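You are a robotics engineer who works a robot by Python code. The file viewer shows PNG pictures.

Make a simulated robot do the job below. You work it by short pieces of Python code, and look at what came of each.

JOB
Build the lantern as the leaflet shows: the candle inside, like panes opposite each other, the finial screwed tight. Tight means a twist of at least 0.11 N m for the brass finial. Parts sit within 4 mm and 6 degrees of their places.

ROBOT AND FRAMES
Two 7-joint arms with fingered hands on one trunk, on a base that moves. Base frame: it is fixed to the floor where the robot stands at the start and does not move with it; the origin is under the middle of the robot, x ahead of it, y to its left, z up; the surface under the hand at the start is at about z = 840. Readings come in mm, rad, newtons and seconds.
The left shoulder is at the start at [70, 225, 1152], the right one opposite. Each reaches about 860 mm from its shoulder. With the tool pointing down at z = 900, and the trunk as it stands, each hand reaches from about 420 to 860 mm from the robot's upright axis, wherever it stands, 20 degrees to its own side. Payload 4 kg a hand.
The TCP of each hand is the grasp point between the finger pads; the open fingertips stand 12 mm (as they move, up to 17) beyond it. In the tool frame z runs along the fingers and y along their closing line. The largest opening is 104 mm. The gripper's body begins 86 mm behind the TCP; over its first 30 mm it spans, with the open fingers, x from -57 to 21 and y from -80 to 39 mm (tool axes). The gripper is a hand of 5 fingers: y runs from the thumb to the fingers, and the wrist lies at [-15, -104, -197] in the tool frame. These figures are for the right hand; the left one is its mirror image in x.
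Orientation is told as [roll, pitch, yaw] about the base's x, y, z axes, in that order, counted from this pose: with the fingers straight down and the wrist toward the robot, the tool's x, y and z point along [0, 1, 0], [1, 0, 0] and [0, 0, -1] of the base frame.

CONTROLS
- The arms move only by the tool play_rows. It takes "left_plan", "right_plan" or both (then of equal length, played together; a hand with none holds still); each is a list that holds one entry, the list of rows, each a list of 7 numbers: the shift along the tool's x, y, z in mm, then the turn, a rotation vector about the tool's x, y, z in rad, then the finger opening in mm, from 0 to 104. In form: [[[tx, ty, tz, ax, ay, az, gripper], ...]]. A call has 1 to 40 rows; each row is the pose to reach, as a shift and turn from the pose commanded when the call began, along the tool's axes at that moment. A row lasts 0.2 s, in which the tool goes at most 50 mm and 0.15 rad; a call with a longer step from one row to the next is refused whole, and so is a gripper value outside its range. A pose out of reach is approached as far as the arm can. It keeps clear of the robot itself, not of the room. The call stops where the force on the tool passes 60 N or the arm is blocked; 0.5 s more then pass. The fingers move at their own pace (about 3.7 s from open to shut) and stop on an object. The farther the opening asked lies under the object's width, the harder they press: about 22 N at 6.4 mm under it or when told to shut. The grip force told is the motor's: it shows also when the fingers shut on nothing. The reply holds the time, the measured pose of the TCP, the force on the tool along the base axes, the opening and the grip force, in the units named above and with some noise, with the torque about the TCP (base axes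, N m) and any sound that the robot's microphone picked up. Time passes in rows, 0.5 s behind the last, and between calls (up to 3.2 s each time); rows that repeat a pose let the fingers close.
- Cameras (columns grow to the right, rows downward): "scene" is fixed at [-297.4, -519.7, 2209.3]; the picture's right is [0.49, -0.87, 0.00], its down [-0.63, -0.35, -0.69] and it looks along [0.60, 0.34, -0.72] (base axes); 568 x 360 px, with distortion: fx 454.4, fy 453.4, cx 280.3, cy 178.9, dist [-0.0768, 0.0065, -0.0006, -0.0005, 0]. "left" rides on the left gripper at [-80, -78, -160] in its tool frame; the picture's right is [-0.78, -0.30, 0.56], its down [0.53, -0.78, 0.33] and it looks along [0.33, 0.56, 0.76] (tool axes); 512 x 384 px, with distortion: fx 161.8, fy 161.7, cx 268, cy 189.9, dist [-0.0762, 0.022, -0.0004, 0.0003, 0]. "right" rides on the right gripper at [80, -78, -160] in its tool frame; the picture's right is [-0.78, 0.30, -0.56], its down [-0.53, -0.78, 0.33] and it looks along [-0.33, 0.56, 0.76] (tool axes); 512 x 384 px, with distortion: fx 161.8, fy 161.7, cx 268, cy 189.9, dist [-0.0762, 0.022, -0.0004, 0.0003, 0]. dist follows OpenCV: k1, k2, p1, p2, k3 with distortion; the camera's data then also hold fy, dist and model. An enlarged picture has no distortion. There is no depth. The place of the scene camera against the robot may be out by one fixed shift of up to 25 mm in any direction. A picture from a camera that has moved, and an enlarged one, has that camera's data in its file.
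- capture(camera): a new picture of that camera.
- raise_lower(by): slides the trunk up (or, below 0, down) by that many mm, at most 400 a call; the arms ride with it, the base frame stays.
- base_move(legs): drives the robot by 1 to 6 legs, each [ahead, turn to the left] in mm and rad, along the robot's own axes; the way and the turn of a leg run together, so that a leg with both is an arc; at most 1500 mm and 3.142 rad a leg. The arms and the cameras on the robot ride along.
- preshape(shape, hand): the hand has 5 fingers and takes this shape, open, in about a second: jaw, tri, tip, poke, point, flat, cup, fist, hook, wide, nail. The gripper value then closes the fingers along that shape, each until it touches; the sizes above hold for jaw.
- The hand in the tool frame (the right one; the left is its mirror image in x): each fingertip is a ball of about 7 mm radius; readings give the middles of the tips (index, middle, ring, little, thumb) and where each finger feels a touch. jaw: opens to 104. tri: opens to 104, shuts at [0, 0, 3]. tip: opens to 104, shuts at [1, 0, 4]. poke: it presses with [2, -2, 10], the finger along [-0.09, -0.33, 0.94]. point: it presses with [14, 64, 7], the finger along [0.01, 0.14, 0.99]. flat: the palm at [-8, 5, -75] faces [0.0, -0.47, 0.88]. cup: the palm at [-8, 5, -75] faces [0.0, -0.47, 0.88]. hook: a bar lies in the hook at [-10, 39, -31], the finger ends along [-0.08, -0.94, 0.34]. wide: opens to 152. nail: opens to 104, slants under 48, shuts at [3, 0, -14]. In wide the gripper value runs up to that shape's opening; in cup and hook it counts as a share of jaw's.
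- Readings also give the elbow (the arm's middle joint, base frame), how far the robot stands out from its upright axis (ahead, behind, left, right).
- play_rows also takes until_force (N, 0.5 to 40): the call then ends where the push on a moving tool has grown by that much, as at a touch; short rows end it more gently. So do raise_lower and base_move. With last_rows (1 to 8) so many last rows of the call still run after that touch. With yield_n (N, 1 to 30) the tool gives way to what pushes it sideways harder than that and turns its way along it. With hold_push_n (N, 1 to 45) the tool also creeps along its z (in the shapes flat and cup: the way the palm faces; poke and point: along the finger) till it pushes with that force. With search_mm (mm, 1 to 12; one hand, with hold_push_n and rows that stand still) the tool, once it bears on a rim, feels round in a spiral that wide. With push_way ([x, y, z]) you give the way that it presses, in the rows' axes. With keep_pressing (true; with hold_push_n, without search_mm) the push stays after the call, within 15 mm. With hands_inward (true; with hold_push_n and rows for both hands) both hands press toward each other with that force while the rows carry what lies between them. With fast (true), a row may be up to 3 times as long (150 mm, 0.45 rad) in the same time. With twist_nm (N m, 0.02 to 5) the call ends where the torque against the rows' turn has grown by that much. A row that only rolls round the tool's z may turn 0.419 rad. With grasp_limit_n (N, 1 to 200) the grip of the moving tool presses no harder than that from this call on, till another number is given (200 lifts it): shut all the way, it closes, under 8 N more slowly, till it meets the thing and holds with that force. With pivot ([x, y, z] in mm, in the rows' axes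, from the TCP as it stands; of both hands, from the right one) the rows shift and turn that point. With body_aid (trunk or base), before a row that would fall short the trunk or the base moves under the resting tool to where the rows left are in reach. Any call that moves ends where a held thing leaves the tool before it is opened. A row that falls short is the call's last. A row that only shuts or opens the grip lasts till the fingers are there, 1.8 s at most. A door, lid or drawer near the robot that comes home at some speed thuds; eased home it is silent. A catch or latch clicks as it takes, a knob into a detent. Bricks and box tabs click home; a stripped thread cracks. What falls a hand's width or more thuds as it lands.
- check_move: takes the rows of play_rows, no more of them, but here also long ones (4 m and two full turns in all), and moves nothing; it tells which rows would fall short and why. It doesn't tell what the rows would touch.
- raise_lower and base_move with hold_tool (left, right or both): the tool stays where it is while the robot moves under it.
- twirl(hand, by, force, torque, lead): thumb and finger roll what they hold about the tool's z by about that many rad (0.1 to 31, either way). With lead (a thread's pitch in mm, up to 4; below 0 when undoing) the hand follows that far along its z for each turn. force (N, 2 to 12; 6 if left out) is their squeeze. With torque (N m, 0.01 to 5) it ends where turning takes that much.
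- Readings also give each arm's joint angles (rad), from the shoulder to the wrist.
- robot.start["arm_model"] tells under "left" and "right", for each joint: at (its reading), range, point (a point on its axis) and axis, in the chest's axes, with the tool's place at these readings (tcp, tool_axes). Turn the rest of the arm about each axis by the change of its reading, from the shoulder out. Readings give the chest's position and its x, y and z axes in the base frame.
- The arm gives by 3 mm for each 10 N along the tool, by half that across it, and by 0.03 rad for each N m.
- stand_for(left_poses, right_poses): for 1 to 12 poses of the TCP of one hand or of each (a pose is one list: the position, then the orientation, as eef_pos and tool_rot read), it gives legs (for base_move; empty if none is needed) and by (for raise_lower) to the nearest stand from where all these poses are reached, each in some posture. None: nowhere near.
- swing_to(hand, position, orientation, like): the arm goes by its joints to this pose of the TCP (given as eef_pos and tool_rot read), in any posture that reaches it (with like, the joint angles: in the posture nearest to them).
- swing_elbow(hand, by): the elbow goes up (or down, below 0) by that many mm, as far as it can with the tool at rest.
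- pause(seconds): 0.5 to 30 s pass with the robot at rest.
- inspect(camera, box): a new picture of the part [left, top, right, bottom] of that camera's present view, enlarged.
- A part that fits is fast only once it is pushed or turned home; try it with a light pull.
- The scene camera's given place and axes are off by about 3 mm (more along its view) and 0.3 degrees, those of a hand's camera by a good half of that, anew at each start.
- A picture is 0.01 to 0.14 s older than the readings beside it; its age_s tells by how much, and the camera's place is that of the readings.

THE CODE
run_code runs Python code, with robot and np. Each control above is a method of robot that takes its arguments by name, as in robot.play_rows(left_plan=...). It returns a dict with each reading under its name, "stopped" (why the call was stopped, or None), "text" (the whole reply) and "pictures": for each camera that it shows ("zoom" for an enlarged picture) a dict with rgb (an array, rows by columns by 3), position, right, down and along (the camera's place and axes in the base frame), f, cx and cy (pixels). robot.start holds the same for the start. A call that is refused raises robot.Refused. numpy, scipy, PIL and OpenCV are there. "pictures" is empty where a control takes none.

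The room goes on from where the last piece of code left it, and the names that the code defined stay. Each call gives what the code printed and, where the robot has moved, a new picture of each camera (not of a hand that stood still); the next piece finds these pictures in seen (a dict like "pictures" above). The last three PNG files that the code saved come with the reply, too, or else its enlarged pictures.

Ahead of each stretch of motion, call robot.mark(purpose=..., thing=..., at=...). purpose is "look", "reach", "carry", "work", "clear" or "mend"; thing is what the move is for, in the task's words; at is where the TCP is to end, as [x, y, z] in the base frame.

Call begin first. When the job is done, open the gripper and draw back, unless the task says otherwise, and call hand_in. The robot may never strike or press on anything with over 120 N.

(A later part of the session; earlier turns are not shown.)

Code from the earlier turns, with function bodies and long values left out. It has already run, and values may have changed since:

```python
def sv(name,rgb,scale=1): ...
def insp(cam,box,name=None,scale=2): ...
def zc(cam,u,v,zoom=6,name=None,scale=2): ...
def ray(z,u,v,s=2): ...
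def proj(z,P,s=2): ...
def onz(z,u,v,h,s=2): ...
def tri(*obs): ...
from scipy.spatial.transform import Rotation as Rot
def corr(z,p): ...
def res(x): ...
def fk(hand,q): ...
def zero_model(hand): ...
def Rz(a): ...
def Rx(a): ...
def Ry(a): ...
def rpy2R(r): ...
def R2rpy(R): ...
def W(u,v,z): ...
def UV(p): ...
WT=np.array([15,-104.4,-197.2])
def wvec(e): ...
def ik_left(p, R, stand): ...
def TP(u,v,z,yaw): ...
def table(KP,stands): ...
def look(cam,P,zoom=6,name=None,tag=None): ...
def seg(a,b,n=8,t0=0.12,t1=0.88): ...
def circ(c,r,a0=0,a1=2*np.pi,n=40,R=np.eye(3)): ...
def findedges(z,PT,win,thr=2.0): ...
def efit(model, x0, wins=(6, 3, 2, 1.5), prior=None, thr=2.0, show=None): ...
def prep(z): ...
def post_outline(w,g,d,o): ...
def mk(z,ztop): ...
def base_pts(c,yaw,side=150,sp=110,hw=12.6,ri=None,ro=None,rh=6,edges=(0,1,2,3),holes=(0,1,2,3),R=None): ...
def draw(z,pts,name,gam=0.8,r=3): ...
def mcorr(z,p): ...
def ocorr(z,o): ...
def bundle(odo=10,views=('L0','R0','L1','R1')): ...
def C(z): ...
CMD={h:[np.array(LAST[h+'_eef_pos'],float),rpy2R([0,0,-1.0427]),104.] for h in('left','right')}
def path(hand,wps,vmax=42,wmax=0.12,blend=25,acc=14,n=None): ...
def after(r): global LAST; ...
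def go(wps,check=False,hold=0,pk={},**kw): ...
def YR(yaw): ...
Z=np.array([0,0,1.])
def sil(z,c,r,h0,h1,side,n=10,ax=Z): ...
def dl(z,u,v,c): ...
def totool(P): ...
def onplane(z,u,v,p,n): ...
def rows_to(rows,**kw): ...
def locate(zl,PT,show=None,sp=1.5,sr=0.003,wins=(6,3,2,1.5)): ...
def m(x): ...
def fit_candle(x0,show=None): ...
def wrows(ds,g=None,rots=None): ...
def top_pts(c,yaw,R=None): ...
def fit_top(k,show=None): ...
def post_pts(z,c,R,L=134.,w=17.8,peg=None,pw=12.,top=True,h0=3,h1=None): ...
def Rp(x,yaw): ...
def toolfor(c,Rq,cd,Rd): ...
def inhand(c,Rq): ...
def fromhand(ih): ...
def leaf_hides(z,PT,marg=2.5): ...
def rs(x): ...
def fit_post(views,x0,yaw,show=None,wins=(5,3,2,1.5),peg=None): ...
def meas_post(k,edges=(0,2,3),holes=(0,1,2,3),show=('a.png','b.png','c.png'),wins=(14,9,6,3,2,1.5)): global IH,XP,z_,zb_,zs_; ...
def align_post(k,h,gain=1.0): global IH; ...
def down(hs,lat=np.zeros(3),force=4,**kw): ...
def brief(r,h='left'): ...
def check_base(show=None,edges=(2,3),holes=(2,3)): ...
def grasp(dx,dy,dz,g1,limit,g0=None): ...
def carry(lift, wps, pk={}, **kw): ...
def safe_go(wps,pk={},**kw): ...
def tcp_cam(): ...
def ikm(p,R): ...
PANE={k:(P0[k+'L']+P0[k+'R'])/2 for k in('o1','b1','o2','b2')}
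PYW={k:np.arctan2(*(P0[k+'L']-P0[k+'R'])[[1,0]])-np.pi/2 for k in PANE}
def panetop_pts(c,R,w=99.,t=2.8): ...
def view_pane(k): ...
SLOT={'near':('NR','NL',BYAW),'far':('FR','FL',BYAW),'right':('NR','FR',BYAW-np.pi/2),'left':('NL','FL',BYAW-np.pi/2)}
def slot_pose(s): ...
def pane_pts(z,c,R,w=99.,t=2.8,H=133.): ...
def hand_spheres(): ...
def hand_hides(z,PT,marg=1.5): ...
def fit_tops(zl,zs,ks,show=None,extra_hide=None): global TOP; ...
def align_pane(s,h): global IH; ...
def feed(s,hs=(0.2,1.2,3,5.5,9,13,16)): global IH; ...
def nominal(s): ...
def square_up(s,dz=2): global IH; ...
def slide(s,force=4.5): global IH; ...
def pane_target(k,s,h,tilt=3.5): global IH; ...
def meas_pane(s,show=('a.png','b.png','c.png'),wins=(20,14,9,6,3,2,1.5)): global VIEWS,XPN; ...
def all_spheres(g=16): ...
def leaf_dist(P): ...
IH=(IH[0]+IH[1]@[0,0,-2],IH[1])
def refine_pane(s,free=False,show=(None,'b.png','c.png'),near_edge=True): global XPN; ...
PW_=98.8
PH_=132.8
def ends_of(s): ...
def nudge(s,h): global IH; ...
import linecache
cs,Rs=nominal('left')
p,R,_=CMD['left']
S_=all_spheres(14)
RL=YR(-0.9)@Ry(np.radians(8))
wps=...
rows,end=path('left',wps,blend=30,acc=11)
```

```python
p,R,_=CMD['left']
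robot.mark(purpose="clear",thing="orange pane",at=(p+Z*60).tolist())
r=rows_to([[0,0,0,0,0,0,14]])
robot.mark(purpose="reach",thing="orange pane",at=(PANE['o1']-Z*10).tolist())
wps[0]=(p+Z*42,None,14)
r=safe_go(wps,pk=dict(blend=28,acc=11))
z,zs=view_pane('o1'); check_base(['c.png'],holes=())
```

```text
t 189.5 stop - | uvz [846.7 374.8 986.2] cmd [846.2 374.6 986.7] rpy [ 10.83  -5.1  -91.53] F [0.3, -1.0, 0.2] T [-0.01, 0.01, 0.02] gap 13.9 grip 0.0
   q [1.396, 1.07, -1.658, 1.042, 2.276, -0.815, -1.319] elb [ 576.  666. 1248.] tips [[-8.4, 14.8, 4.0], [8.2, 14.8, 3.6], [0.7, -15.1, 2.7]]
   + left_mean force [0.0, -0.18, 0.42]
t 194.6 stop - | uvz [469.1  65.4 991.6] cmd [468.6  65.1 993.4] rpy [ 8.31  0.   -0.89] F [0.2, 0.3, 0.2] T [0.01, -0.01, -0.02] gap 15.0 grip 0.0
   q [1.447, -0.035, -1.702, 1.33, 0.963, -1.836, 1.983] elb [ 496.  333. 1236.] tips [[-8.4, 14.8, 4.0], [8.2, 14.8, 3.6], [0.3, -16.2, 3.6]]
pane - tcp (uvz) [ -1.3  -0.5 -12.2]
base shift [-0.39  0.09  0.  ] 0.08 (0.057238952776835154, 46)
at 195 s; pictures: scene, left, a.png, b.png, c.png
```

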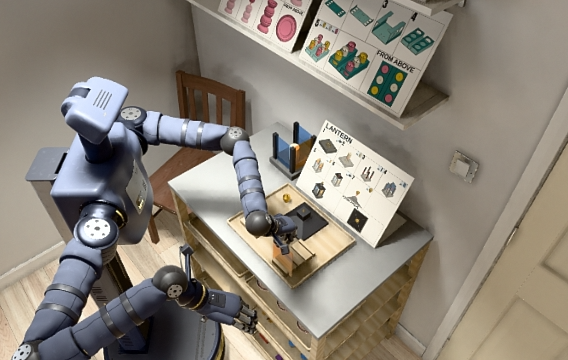

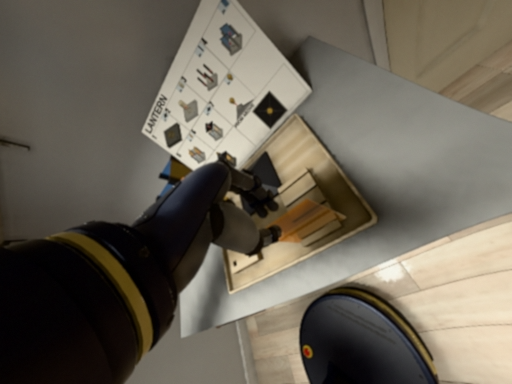

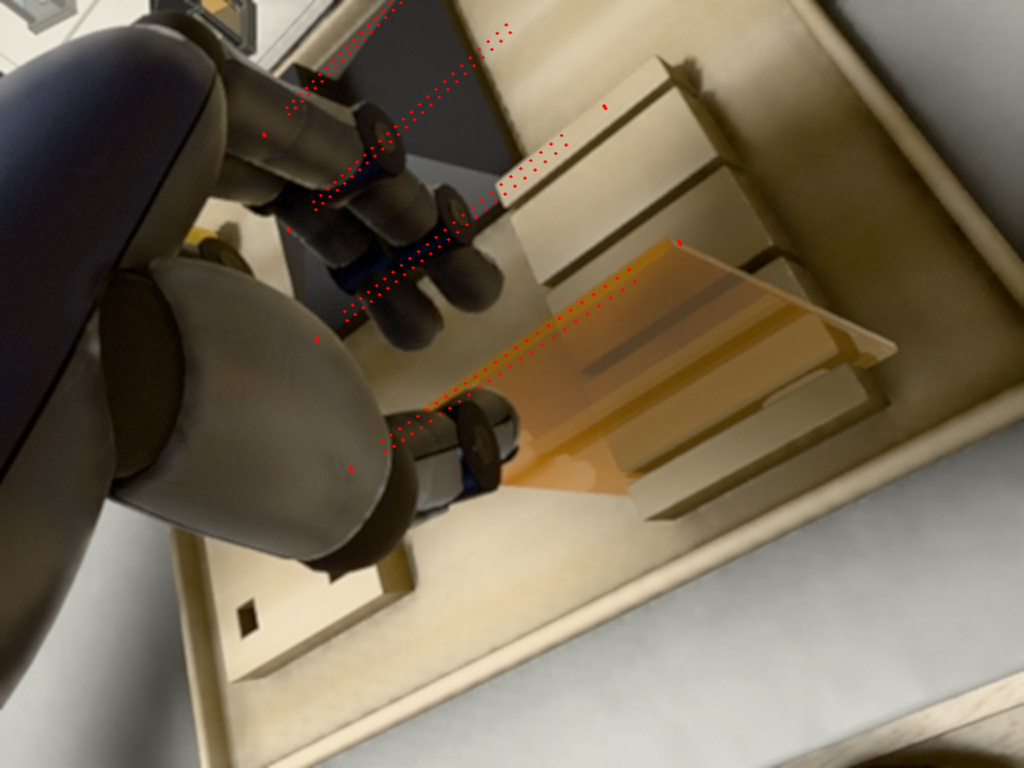

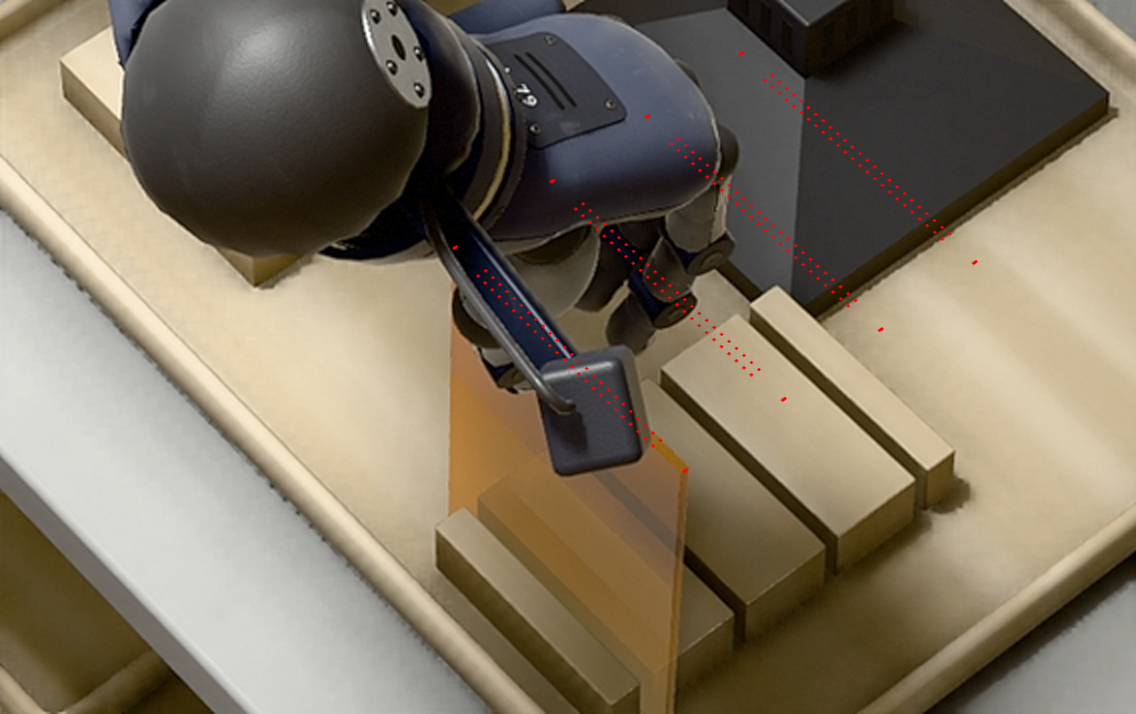

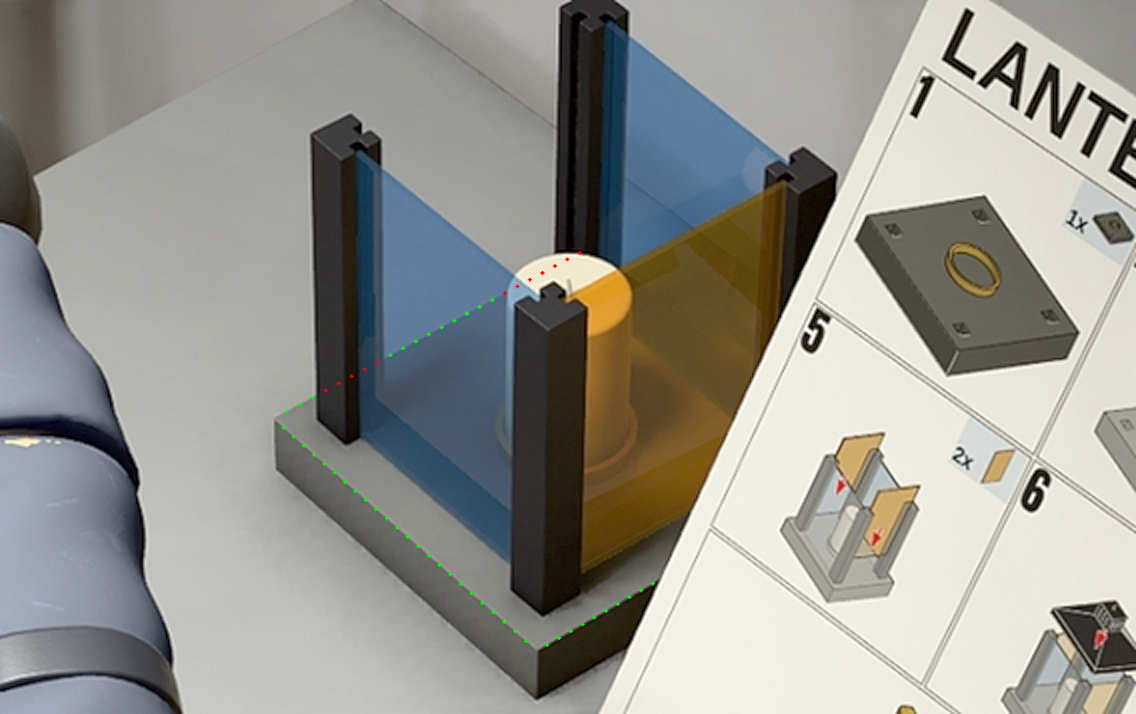

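```python
rows=wrows([W(0,0,-3),W(-0.3,0,-10),W(-0.5,0,-18),W(-0.5,0,-24.5),W(-0.5,0,-27.5),W(-0.5,0,-27.5)])+wrows([W(-0.5,0,-27.5)],g=0)
r=rows_to(rows,grasp_limit_n=12)
z=prep(look('left',PANE['o1']-Z*40,3)); draw(C(z),None,'a.png',0.7)
pt,Rt=pane_target('o1','left',10,tilt=4.3); print(UV(pt),'wrist',UV(pt+Rt@WT),ikm(pt,Rt))
```

```text
t 197.4 stop - | uvz [468.3  64.3 965. ] cmd [468.1  65.1 965.9] rpy [ 8.31  0.   -0.89] F [0.3, 0.0, 0.4] T [0.0, 0.0, 0.02] gap 1.0 grip 12.4
   q [1.365, -0.04, -1.679, 1.3, 0.874, -1.831, 1.969] elb [ 491.  332. 1210.] tips [[-7.7, 4.8, 3.8], [8.2, 6.1, 2.8], [0.6, -7.9, 2.5]]
   + left_mean force [0.11, 0.0, 0.42]
   + left_touch [[-8.0, 0.4, 3.9], [7.9, 1.3, 3.1], None, None, [0.1, -2.3, 2.0]]
[ 852.485  487.344 1129.076] wrist [ 845.086  606.683 1318.062] (np.float64(0.7), array([ 1.61,  1.25, -1.48,  1.  ,  2.14, -1.29, -1.27]), array([ 558.,  721., 1285.]))
at 197 s; pictures: scene, left, a.png
```

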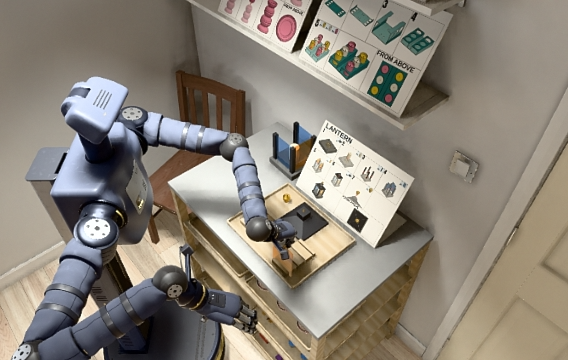

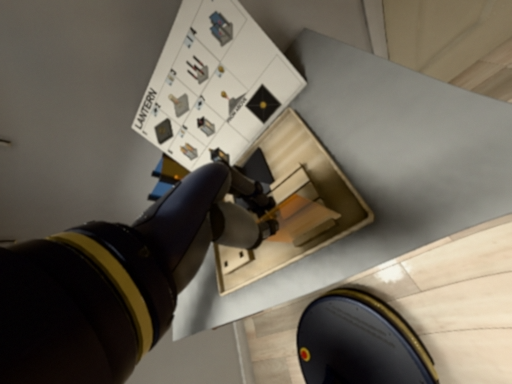

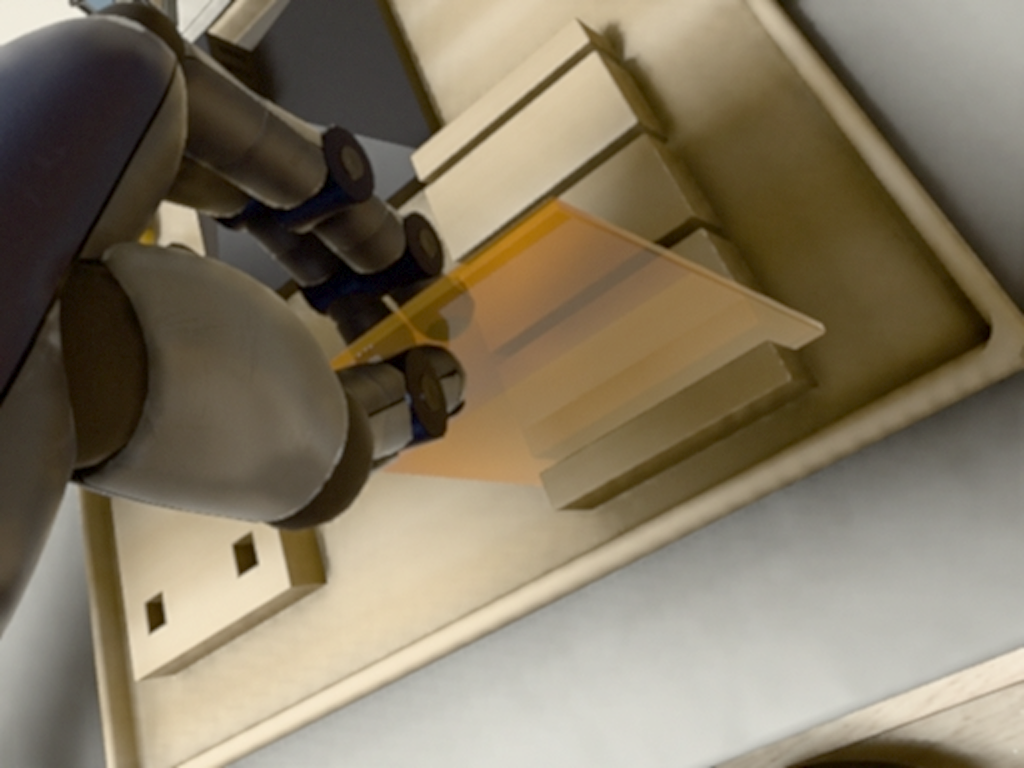

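```python
pt,Rt=pane_target('o1','left',9,tilt=4.3)
robot.mark(purpose="carry",thing="orange pane",at=(pt-Z*142).tolist())
p=CMD['left'][0]
r=carry((3,9,17),[(p+Z*100,),(W(695,485,1141),Rt),(W(800,489,1138),),(pt,)],pk=dict(blend=30,vmax=34,acc=7))
IH=(IH[0]+IH[1]@[0,0,-2],IH[1])
meas_pane('left')
```

```text
t 203.7 stop - | uvz [ 852.6  486.4 1126.7] cmd [ 852.5  487.3 1128.1] rpy [  8.02  -4.3  -92.51] F [0.7, 0.6, -1.1] T [-0.01, -0.02, 0.0] gap 0.7 grip 11.9
   q [1.744, 1.251, -1.712, 0.998, 2.243, -1.241, -1.304] elb [ 557.  722. 1298.] tips [[-7.7, 4.8, 3.8], [8.2, 6.1, 2.8], [1.1, -8.3, 1.8]]
   + left_touch [[-8.6, -0.2, 3.0], [8.4, 0.7, 3.4], None, None, [0.1, -3.3, 3.8]]
cam [ 1.2  2.6 -2.4 -4.  -4.8  0.7] ztop 998.02 {'NR': ([0.35, 0.47], 0.8), 'FR': ([0.26, 0.08], -0.3), 'FL': ([0.63, 0.32], 0.3), 'NL': ([0.72, 0.35], -0.8)} (0.16903429649639262, 713)
ends (across, along, up) [-2.23  1.39  5.63] [-0.11  1.37  5.84] rot [ 0.11 -0.82 -1.23] span 100.91 (0.13751705136798387, 255) [0.056 0.028 0.041]
at 204 s; pictures: scene, left, a.png, b.png, c.png
```

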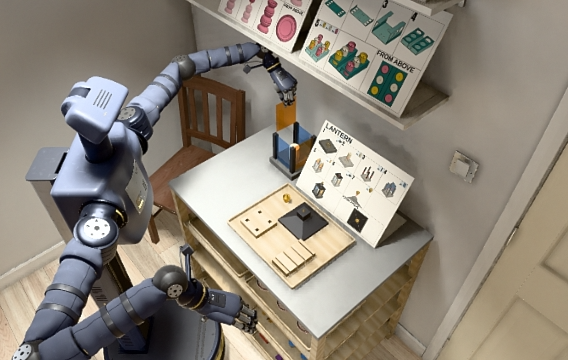

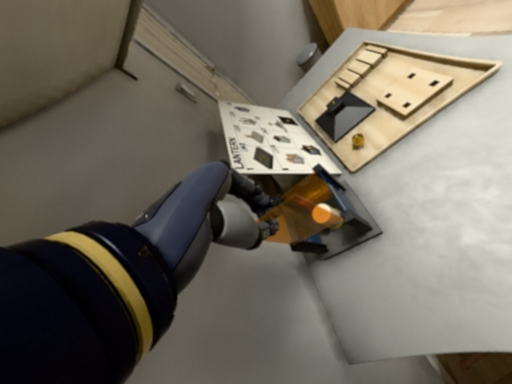

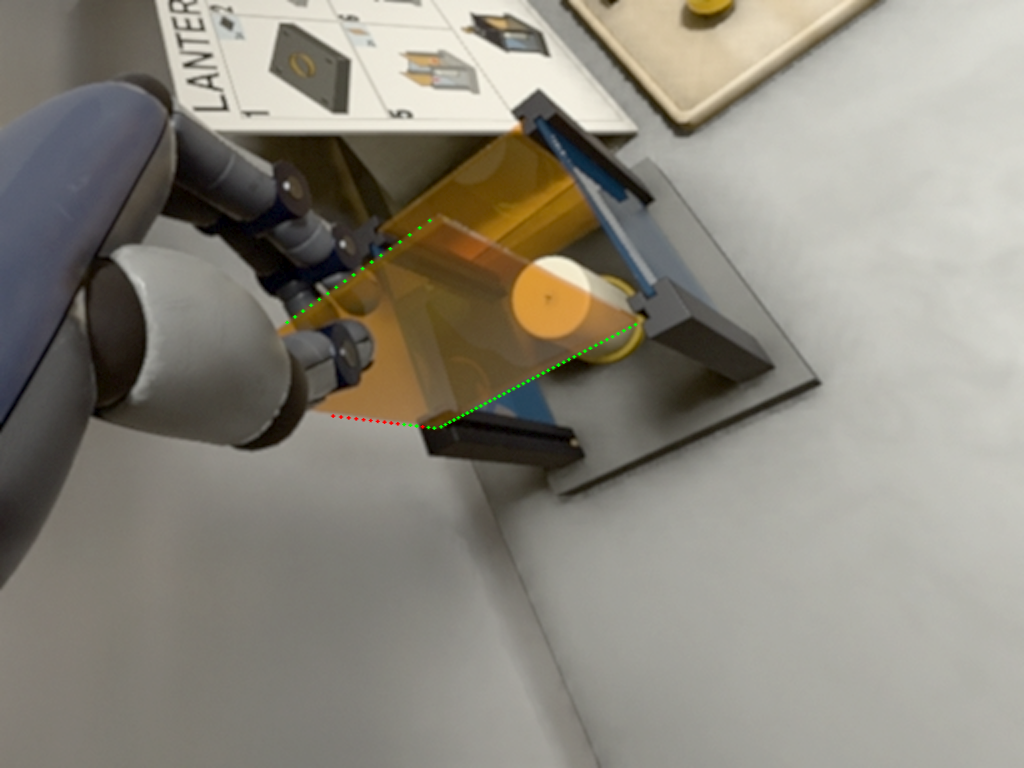

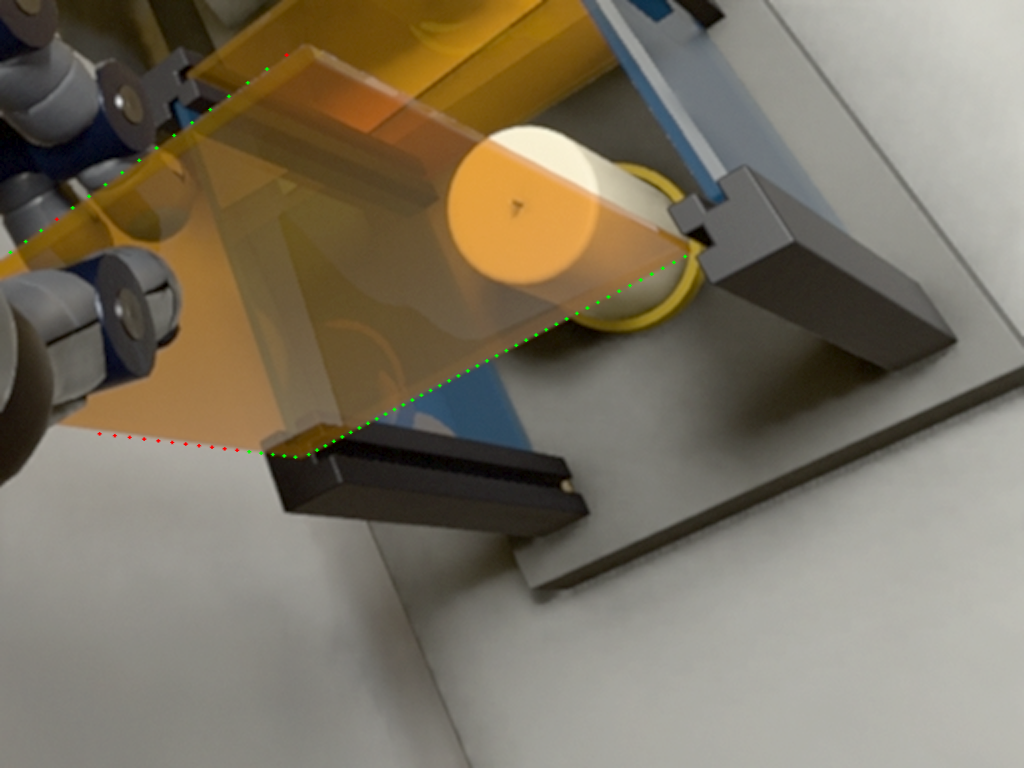

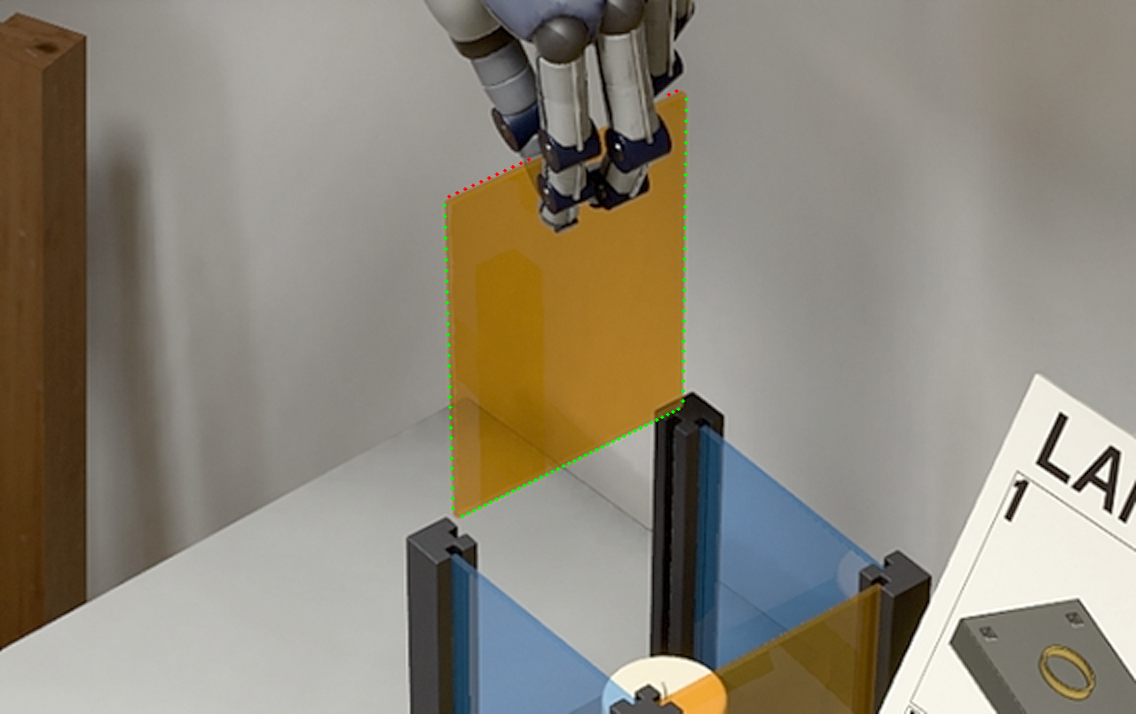

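```python
def refit(s,wins=(10,8,6,4,3,2,1.5),free=False,near_edge=True,show=(None,'b.png','c.png')):
    global XPN
    c,Rq=XPN; M=[~hand_hides(v,pane_pts(v,c,Rq),3)&~leaf_hides(v,pane_pts(v,c,Rq),5) for v in VIEWS]
    if not near_edge:
        for m in M[:2]: m[40:70]=False
    RR=lambda x:Rot.from_rotvec(x[3:6]).as_matrix()@Rq
    x,sd,q=efit(lambda x:[(v,pane_pts(v,x[:3],RR(x),x[6],2.8,x[7])[m]) for v,m in zip(VIEWS,M)],np.r_[c,0,0,0,PW_,PH_],wins=wins,show=show,thr=3,prior=lambda x:np.r_[x[6]-PW_,x[7]-PH_]/(3 if free else 0.05))
    XPN=(x[:3],RR(x)); cs,Rs,span=slot_pose(s)
    print('ends',ends_of(s).round(2).tolist(),'rot',np.degrees(Rot.from_matrix(Rs.T@XPN[1]).as_rotvec()).round(2),x[6:].round(2),q)
refit('left',free=True); refit('left',near_edge=False); refit('left')
```

```text
ends [[-2.39, 1.6, 5.34], [-0.04, 1.57, 6.25]] rot [ 0.52 -0.48 -1.37] [ 98.43 132.07] (0.14799026641939717, 310)
ends [[-2.25, 1.39, 5.54], [-0.09, 1.37, 5.86]] rot [ 0.18 -0.74 -1.25] [ 98.73 132.67] (0.15922068366321487, 255)
ends [[-2.44, 1.67, 5.22], [0.03, 1.63, 6.19]] rot [ 0.56 -0.53 -1.44] [ 98.67 132.69] (0.18390163829137618, 307)
at 204 s; pictures: b.png, c.png
```

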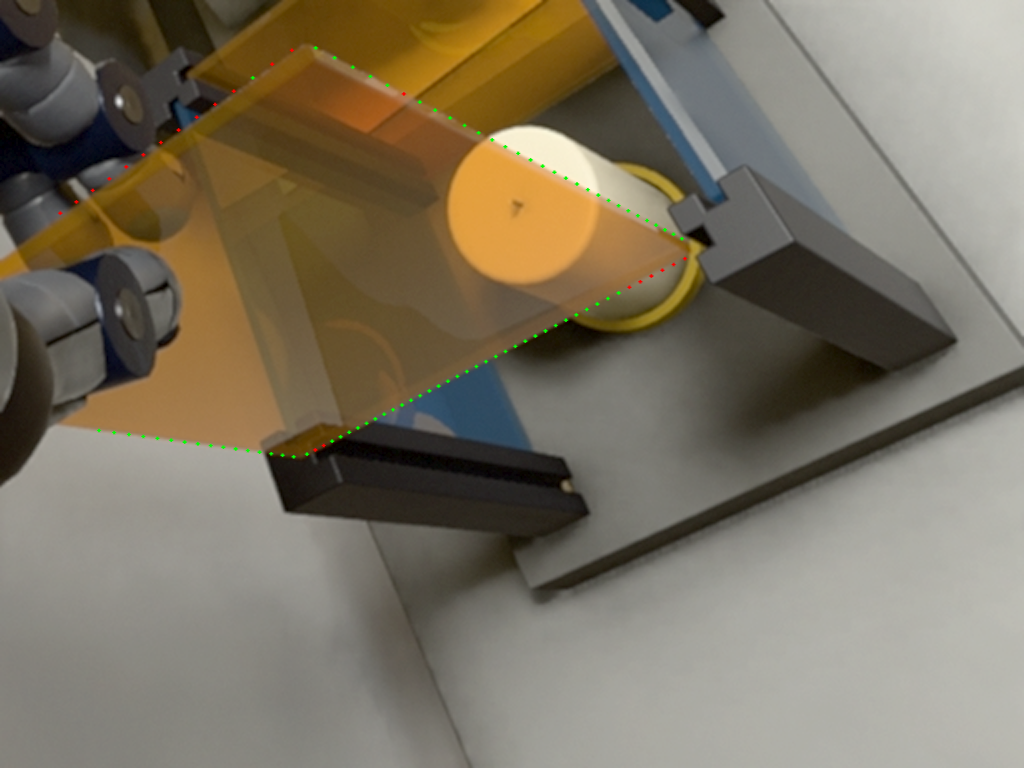

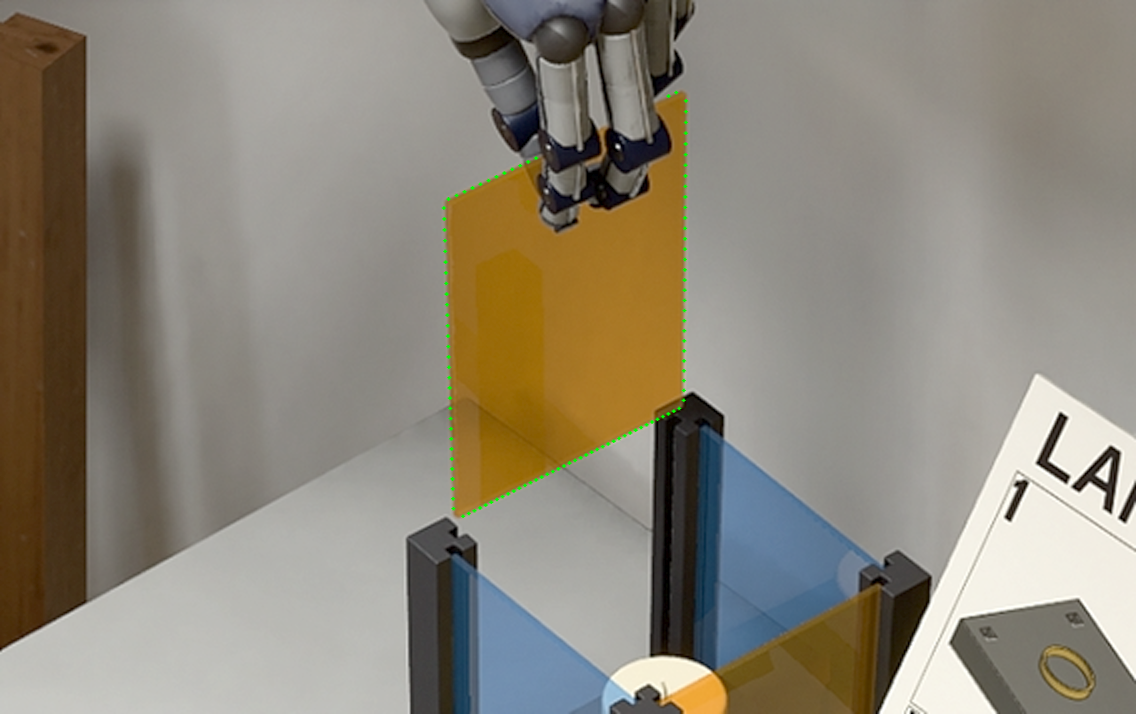

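```python
refit('left',free=True,show=None)
r=align_pane('left',2.5); meas_pane('left',show=None,wins=(14,10,6,3,2,1.5)); refit('left',free=True)
```

```text
ends [[-2.39, 1.59, 5.35], [-0.05, 1.56, 6.25]] rot [ 0.51 -0.47 -1.36] [ 98.42 131.99] (0.14274954252303468, 312)
t 204.7 stop - | uvz [ 852.8  485.2 1125.4] cmd [ 852.   485.1 1124.8] rpy [  7.56  -3.9  -90.96] F [0.2, -1.3, -1.1] T [0.01, -0.03, 0.02] gap 0.7 grip 12.0
   q [1.744, 1.25, -1.716, 1.007, 2.231, -1.227, -1.274] elb [ 557.  721. 1303.] tips [[-9.4, 5.2, 4.1], [8.2, 6.1, 2.8], [1.1, -8.3, 1.8]]
   + left_touch [[-8.2, -0.4, 2.3], [8.1, 1.2, 3.1], None, None, [0.5, -3.2, 3.3]]
cam [ 1.2  3.4 -2.3 -4.  -5.2 -0.2] ztop 998.08 {'NR': ([0.34, 0.55], 0.9), 'FR': ([0.23, 0.13], -0.2), 'FL': ([0.53, 0.26], 0.4), 'NL': ([0.7, 0.44], -0.6)} (0.1738774392085239, 725)
ends (across, along, up) [-3.67 -0.34  4.79] [-1.44 -0.39  2.86] rot [-1.12 -0.07 -1.29] span 100.84 (0.14043865895357663, 243) [0.059 0.029 0.041]
ends [[-3.78, -0.23, 4.55], [-1.38, -0.26, 3.25]] rot [-0.75  0.28 -1.39] [ 98.46 131.86] (0.16188233757916698, 310)
at 205 s; pictures: scene, b.png, c.png
```

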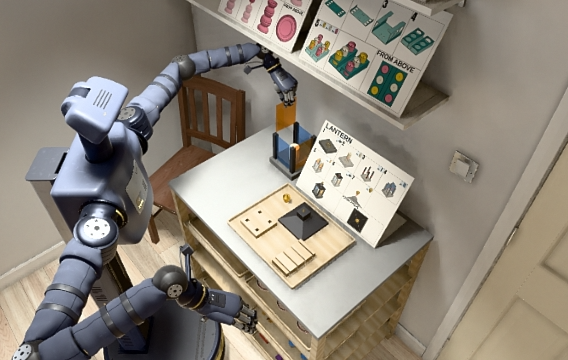

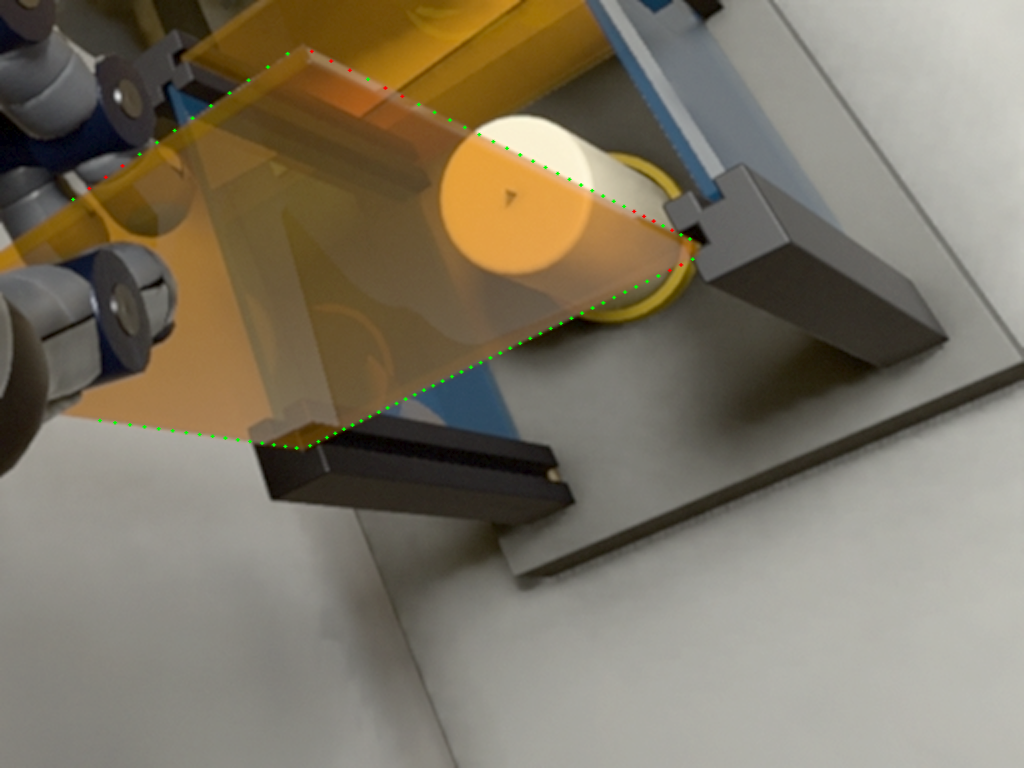

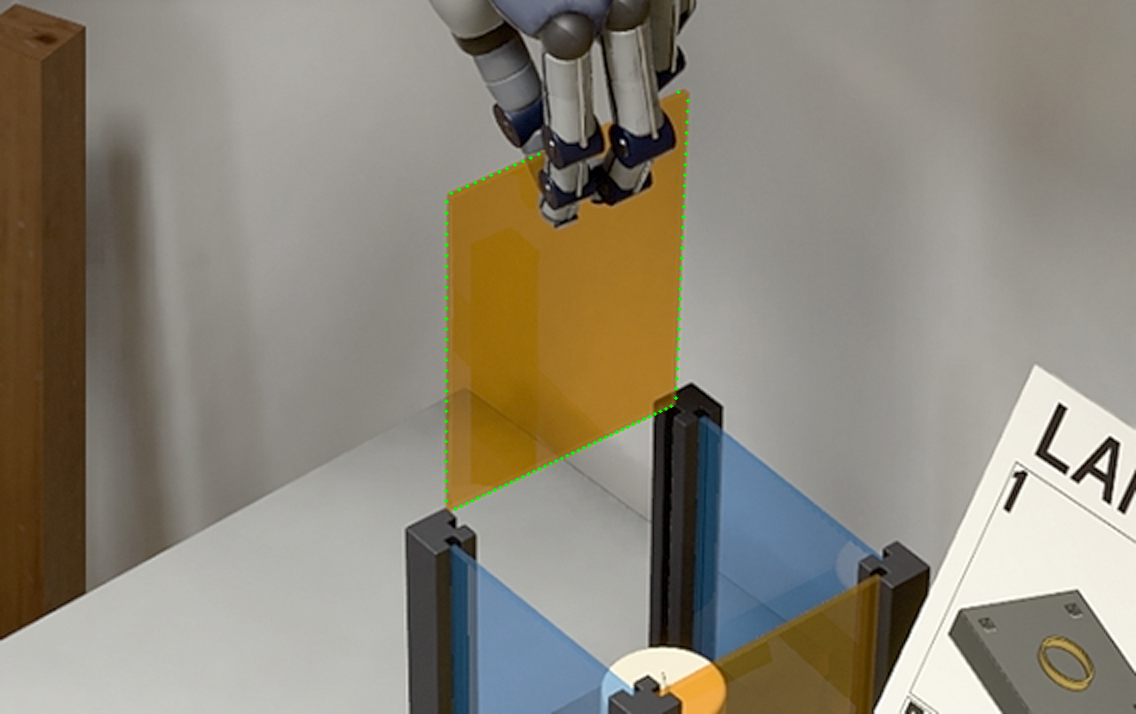

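```python
r=align_pane('left',2.2); meas_pane('left',show=None,wins=(14,10,6,3,2,1.5)); refit('left',free=True)
```

```text
t 205.7 stop - | uvz [ 852.8  482.7 1122.5] cmd [ 850.6  483.1 1123.1] rpy [  8.19  -4.24 -89.76] F [-0.5, 0.3, -1.5] T [-0.01, 0.01, 0.02] gap 0.7 grip 12.1
   q [1.744, 1.269, -1.716, 1.052, 2.213, -1.185, -1.241] elb [ 555.  725. 1296.] tips [[-9.4, 5.2, 4.1], [8.2, 6.1, 2.8], [1.1, -8.3, 1.8]]
   + left_touch [[-7.7, -0.4, 2.6], [8.1, 2.2, 3.4], None, None, [0.0, -2.7, 3.3]]
cam [ 0.4  1.7 -3.4 -4.6 -4.9  0.5] ztop 997.93 {'NR': ([0.46, 0.57], 0.9), 'FR': ([0.34, 0.17], -0.1), 'FL': ([0.76, 0.45], 0.3), 'NL': ([0.9, 0.33], -0.9)} (0.17962219299782525, 742)
ends (across, along, up) [1.03 0.24 2.77] [1.4  0.24 2.29] rot [-0.28 -0.37 -0.21] span 100.86 (0.1620329168921493, 253) [0.06  0.028 0.04 ]
ends [[0.85, 0.56, 2.54], [1.46, 0.56, 2.68]] rot [ 0.08 -0.13 -0.35] [ 98.28 132.18] (0.15858360757023243, 309)
at 206 s; pictures: scene, b.png, c.png
```

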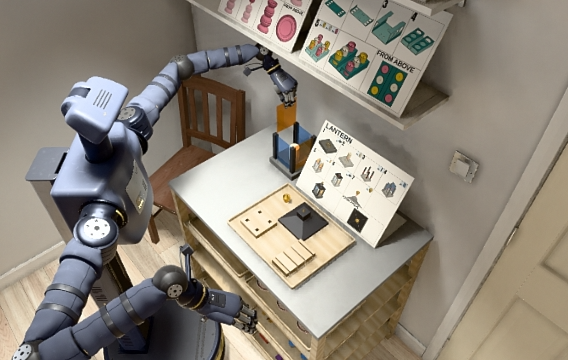

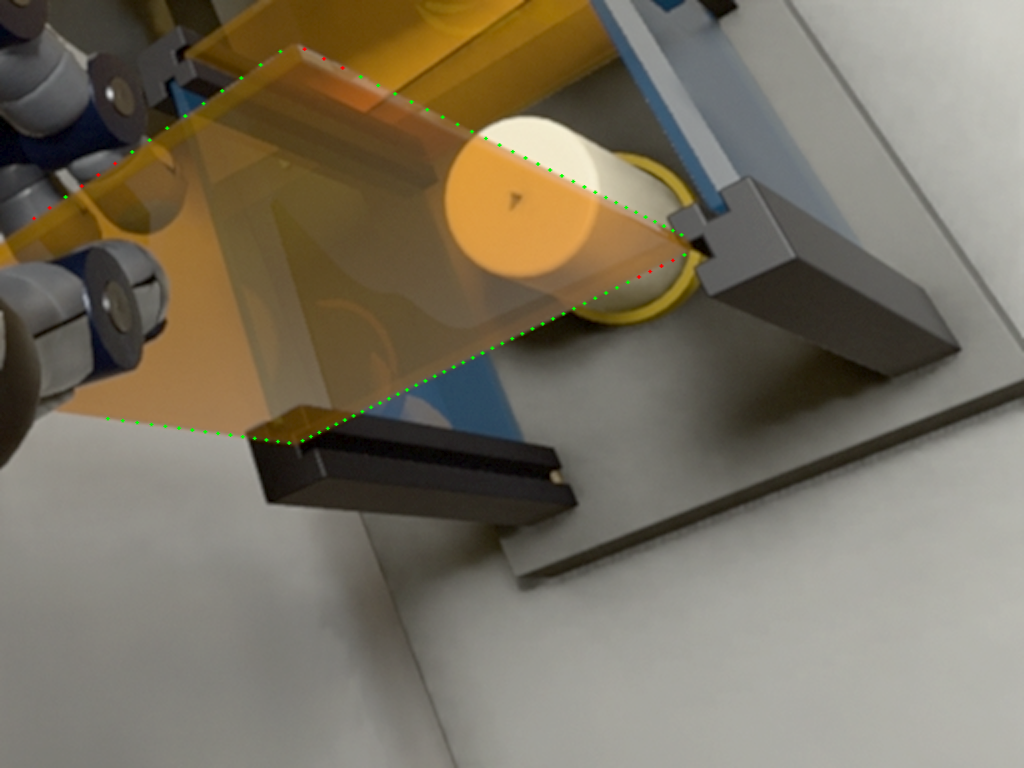

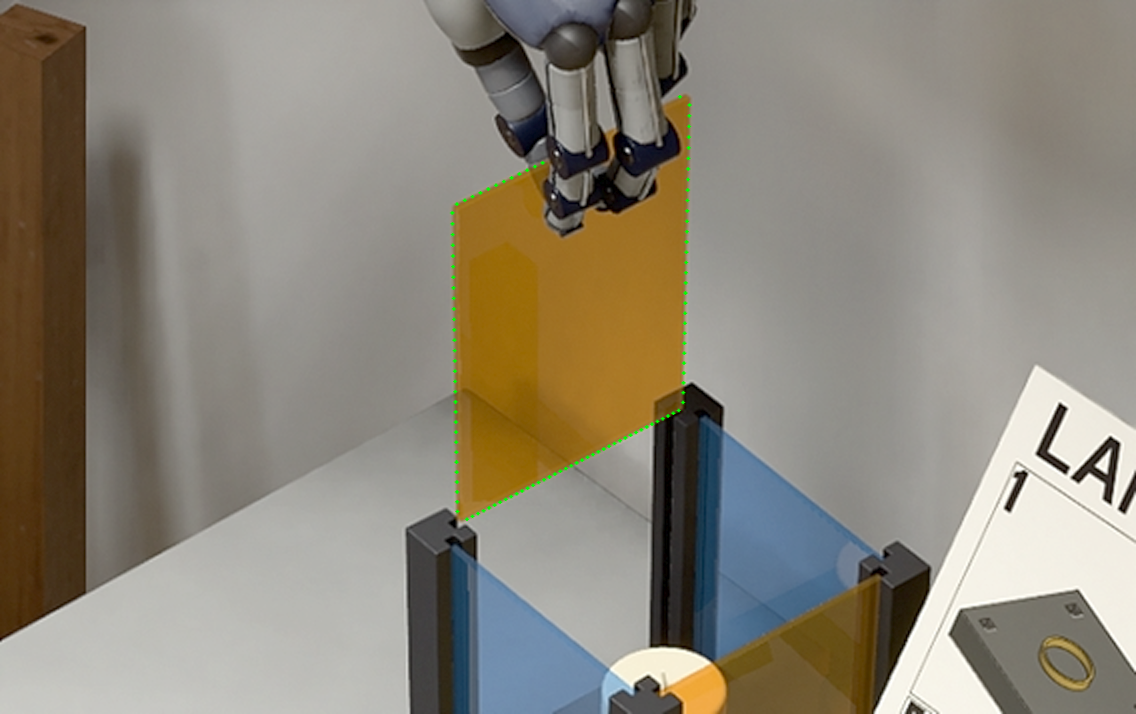

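```python
IH=inhand(*XPN); cs,Rs,_=slot_pose('left'); d=Rs@[-1.25,-0.35,-1.1]
r=rows_to(wrows([d/2,d])); meas_pane('left',show=(None,'b.png','c.png'),wins=(10,6,3,2,1.5)); E=ends_of('left')
if np.abs(E[:,0]).max()<0.7 and np.abs(E[:,1]).max()<0.6:
    r=feed('left',(0.8,2,3.5,5.5,9,13,16)); meas_pane('left',show=(None,'b.png','c.png'),wins=(10,6,3,2,1.5))
```

```text
t 206.5 stop - | uvz [ 852.3  484.1 1123.1] cmd [ 850.3  484.4 1122. ] rpy [  8.19  -4.24 -89.76] F [-1.0, 0.3, -1.0] T [-0.02, 0.03, -0.01] gap 0.7 grip 11.5
   q [1.74, 1.272, -1.716, 1.054, 2.213, -1.183, -1.243] elb [ 554.  728. 1293.] tips [[-9.4, 5.2, 4.1], [8.2, 6.1, 2.8], [0.0, -7.9, 2.2]]
   + left_touch [[-9.3, -0.6, 3.1], [8.2, 0.1, 1.9], None, None, [-0.3, -3.0, 2.9]]
cam [ 0.9  3.4 -3.  -4.4 -6.5 -0.6] ztop 997.9 {'NR': ([0.39, 0.57], 0.9), 'FR': ([0.39, 0.2], -0.3), 'FL': ([0.72, 0.26], 0.2), 'NL': ([0.96, 0.36], -0.8)} (0.1801218736518953, 719)
ends (across, along, up) [ 0.78 -0.45  1.89] [ 0.07 -0.45  1.19] rot [-0.4  -0.57  0.41] span 100.77 (0.1359970289898082, 246) [0.06  0.028 0.04 ]
at 206 s; pictures: scene, b.png, c.png
```

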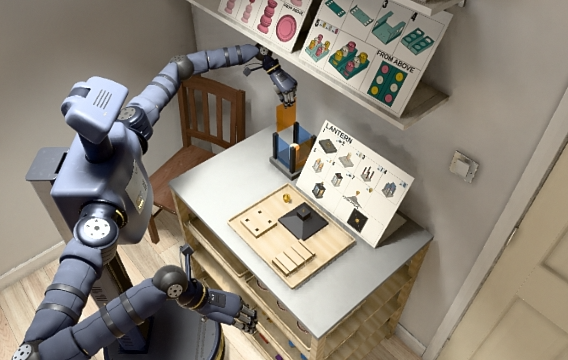

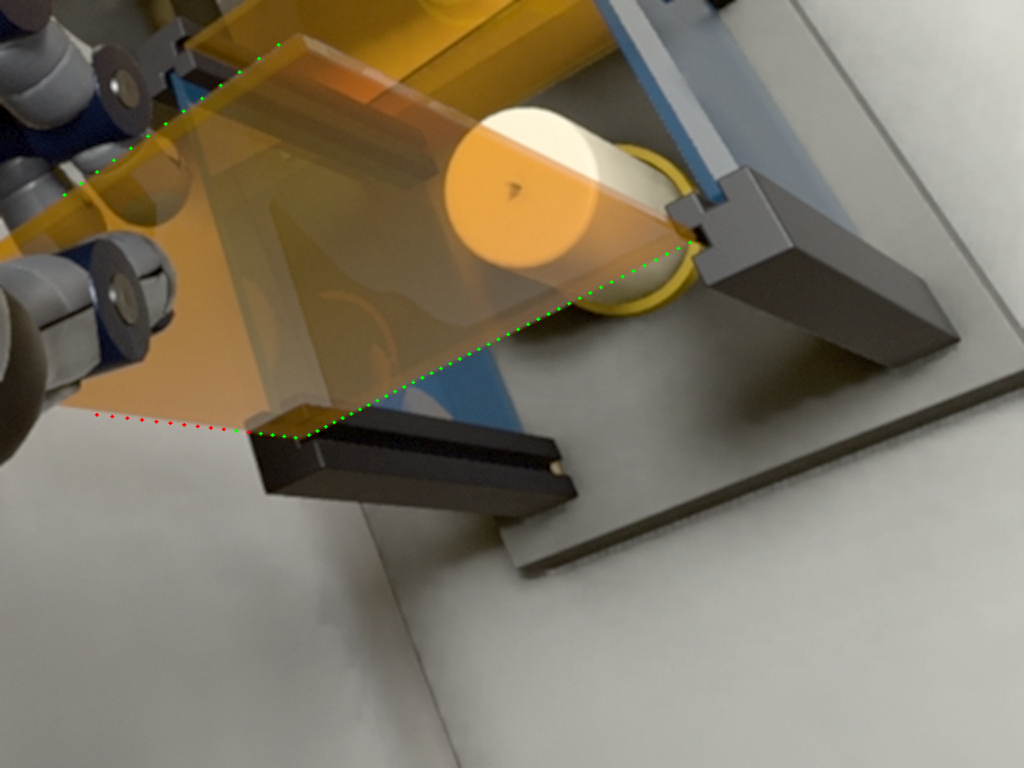

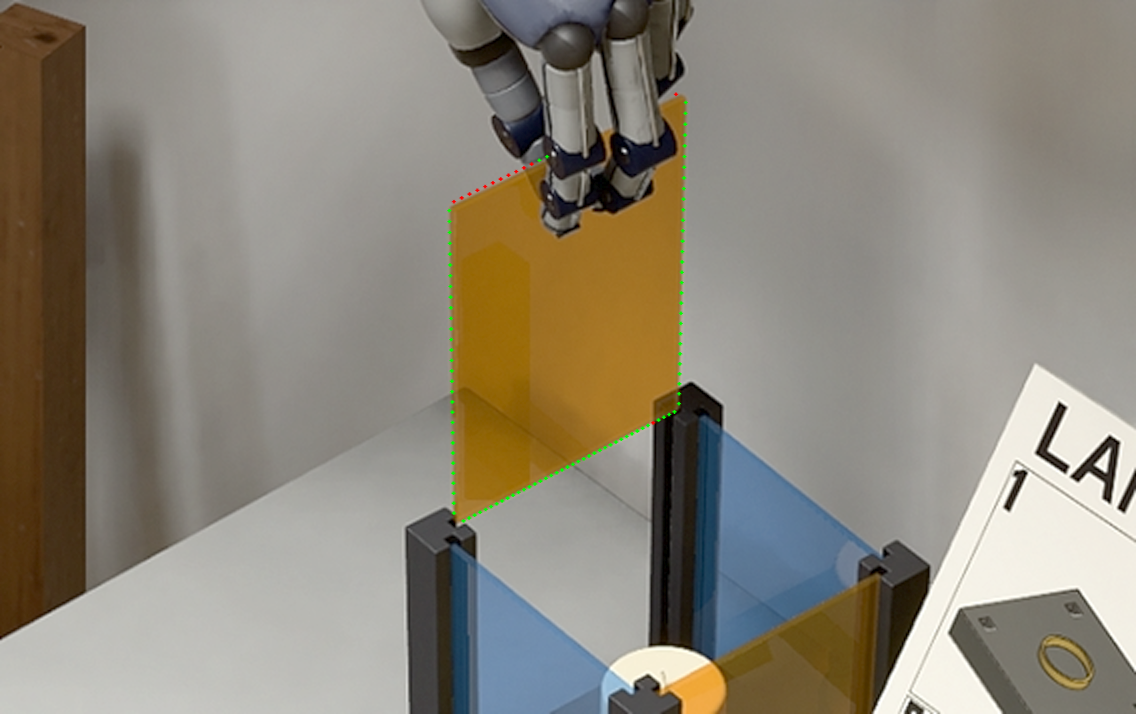

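```python
refit('left',free=True,show=None)
IH=inhand(*XPN); cs,Rs,_=slot_pose('left')
r=down((0.3,1.3,3,5.5,9,13,16),Rs@[-0.45,0.15,0],2.5)
meas_pane('left',show=None,wins=(10,6,3,2,1.5)); refit('left',free=True,wins=(6,4,3,2,1.5))
```

```text
ends [[0.55, -0.3, 1.65], [0.2, -0.3, 1.54]] rot [-0.06 -0.25  0.21] [ 98.32 132.09] (0.15769771484587655, 305)
t 208.2 stop - | uvz [ 852.4  485.  1104.8] cmd [ 850.5  484.8 1106. ] rpy [  8.19  -4.24 -89.76] F [0.2, 0.1, -2.0] T [-0.02, -0.05, -0.01] gap 0.7 grip 12.0
   q [1.7, 1.278, -1.712, 1.059, 2.229, -1.154, -1.267] elb [ 549.  730. 1294.] tips [[-9.4, 5.2, 4.1], [8.2, 6.1, 2.8], [0.0, -7.9, 2.2]]
   + left_touch [[-9.1, 0.7, 2.6], [8.0, 1.4, 2.4], None, None, [0.5, -3.0, 3.4]]
went down 18.3
cam [ 0.9  1.3 -3.2 -6.  -6.1  0.7] ztop 997.84 {'NR': ([0.46, 0.57], 0.8), 'FR': ([0.47, 0.14], 0.0), 'FL': ([0.87, 0.48], 0.4), 'NL': ([1.08, 0.65], -0.9)} (0.18037863188751466, 700)
ends (across, along, up) [  0.04  -0.48 -14.5 ] [ -0.56  -0.49 -15.24] rot [-0.43 -0.9   0.35] span 100.79 (0.16315401578578992, 231) [0.071 0.033 0.044]
ends [[-0.16, -0.16, -14.86], [-0.5, -0.16, -14.79]] rot [ 0.04 -0.56  0.2 ] [ 98.32 132.09] (0.16392927860743398, 288)
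at 208 s; pictures: scene, left, b.png, c.png
```

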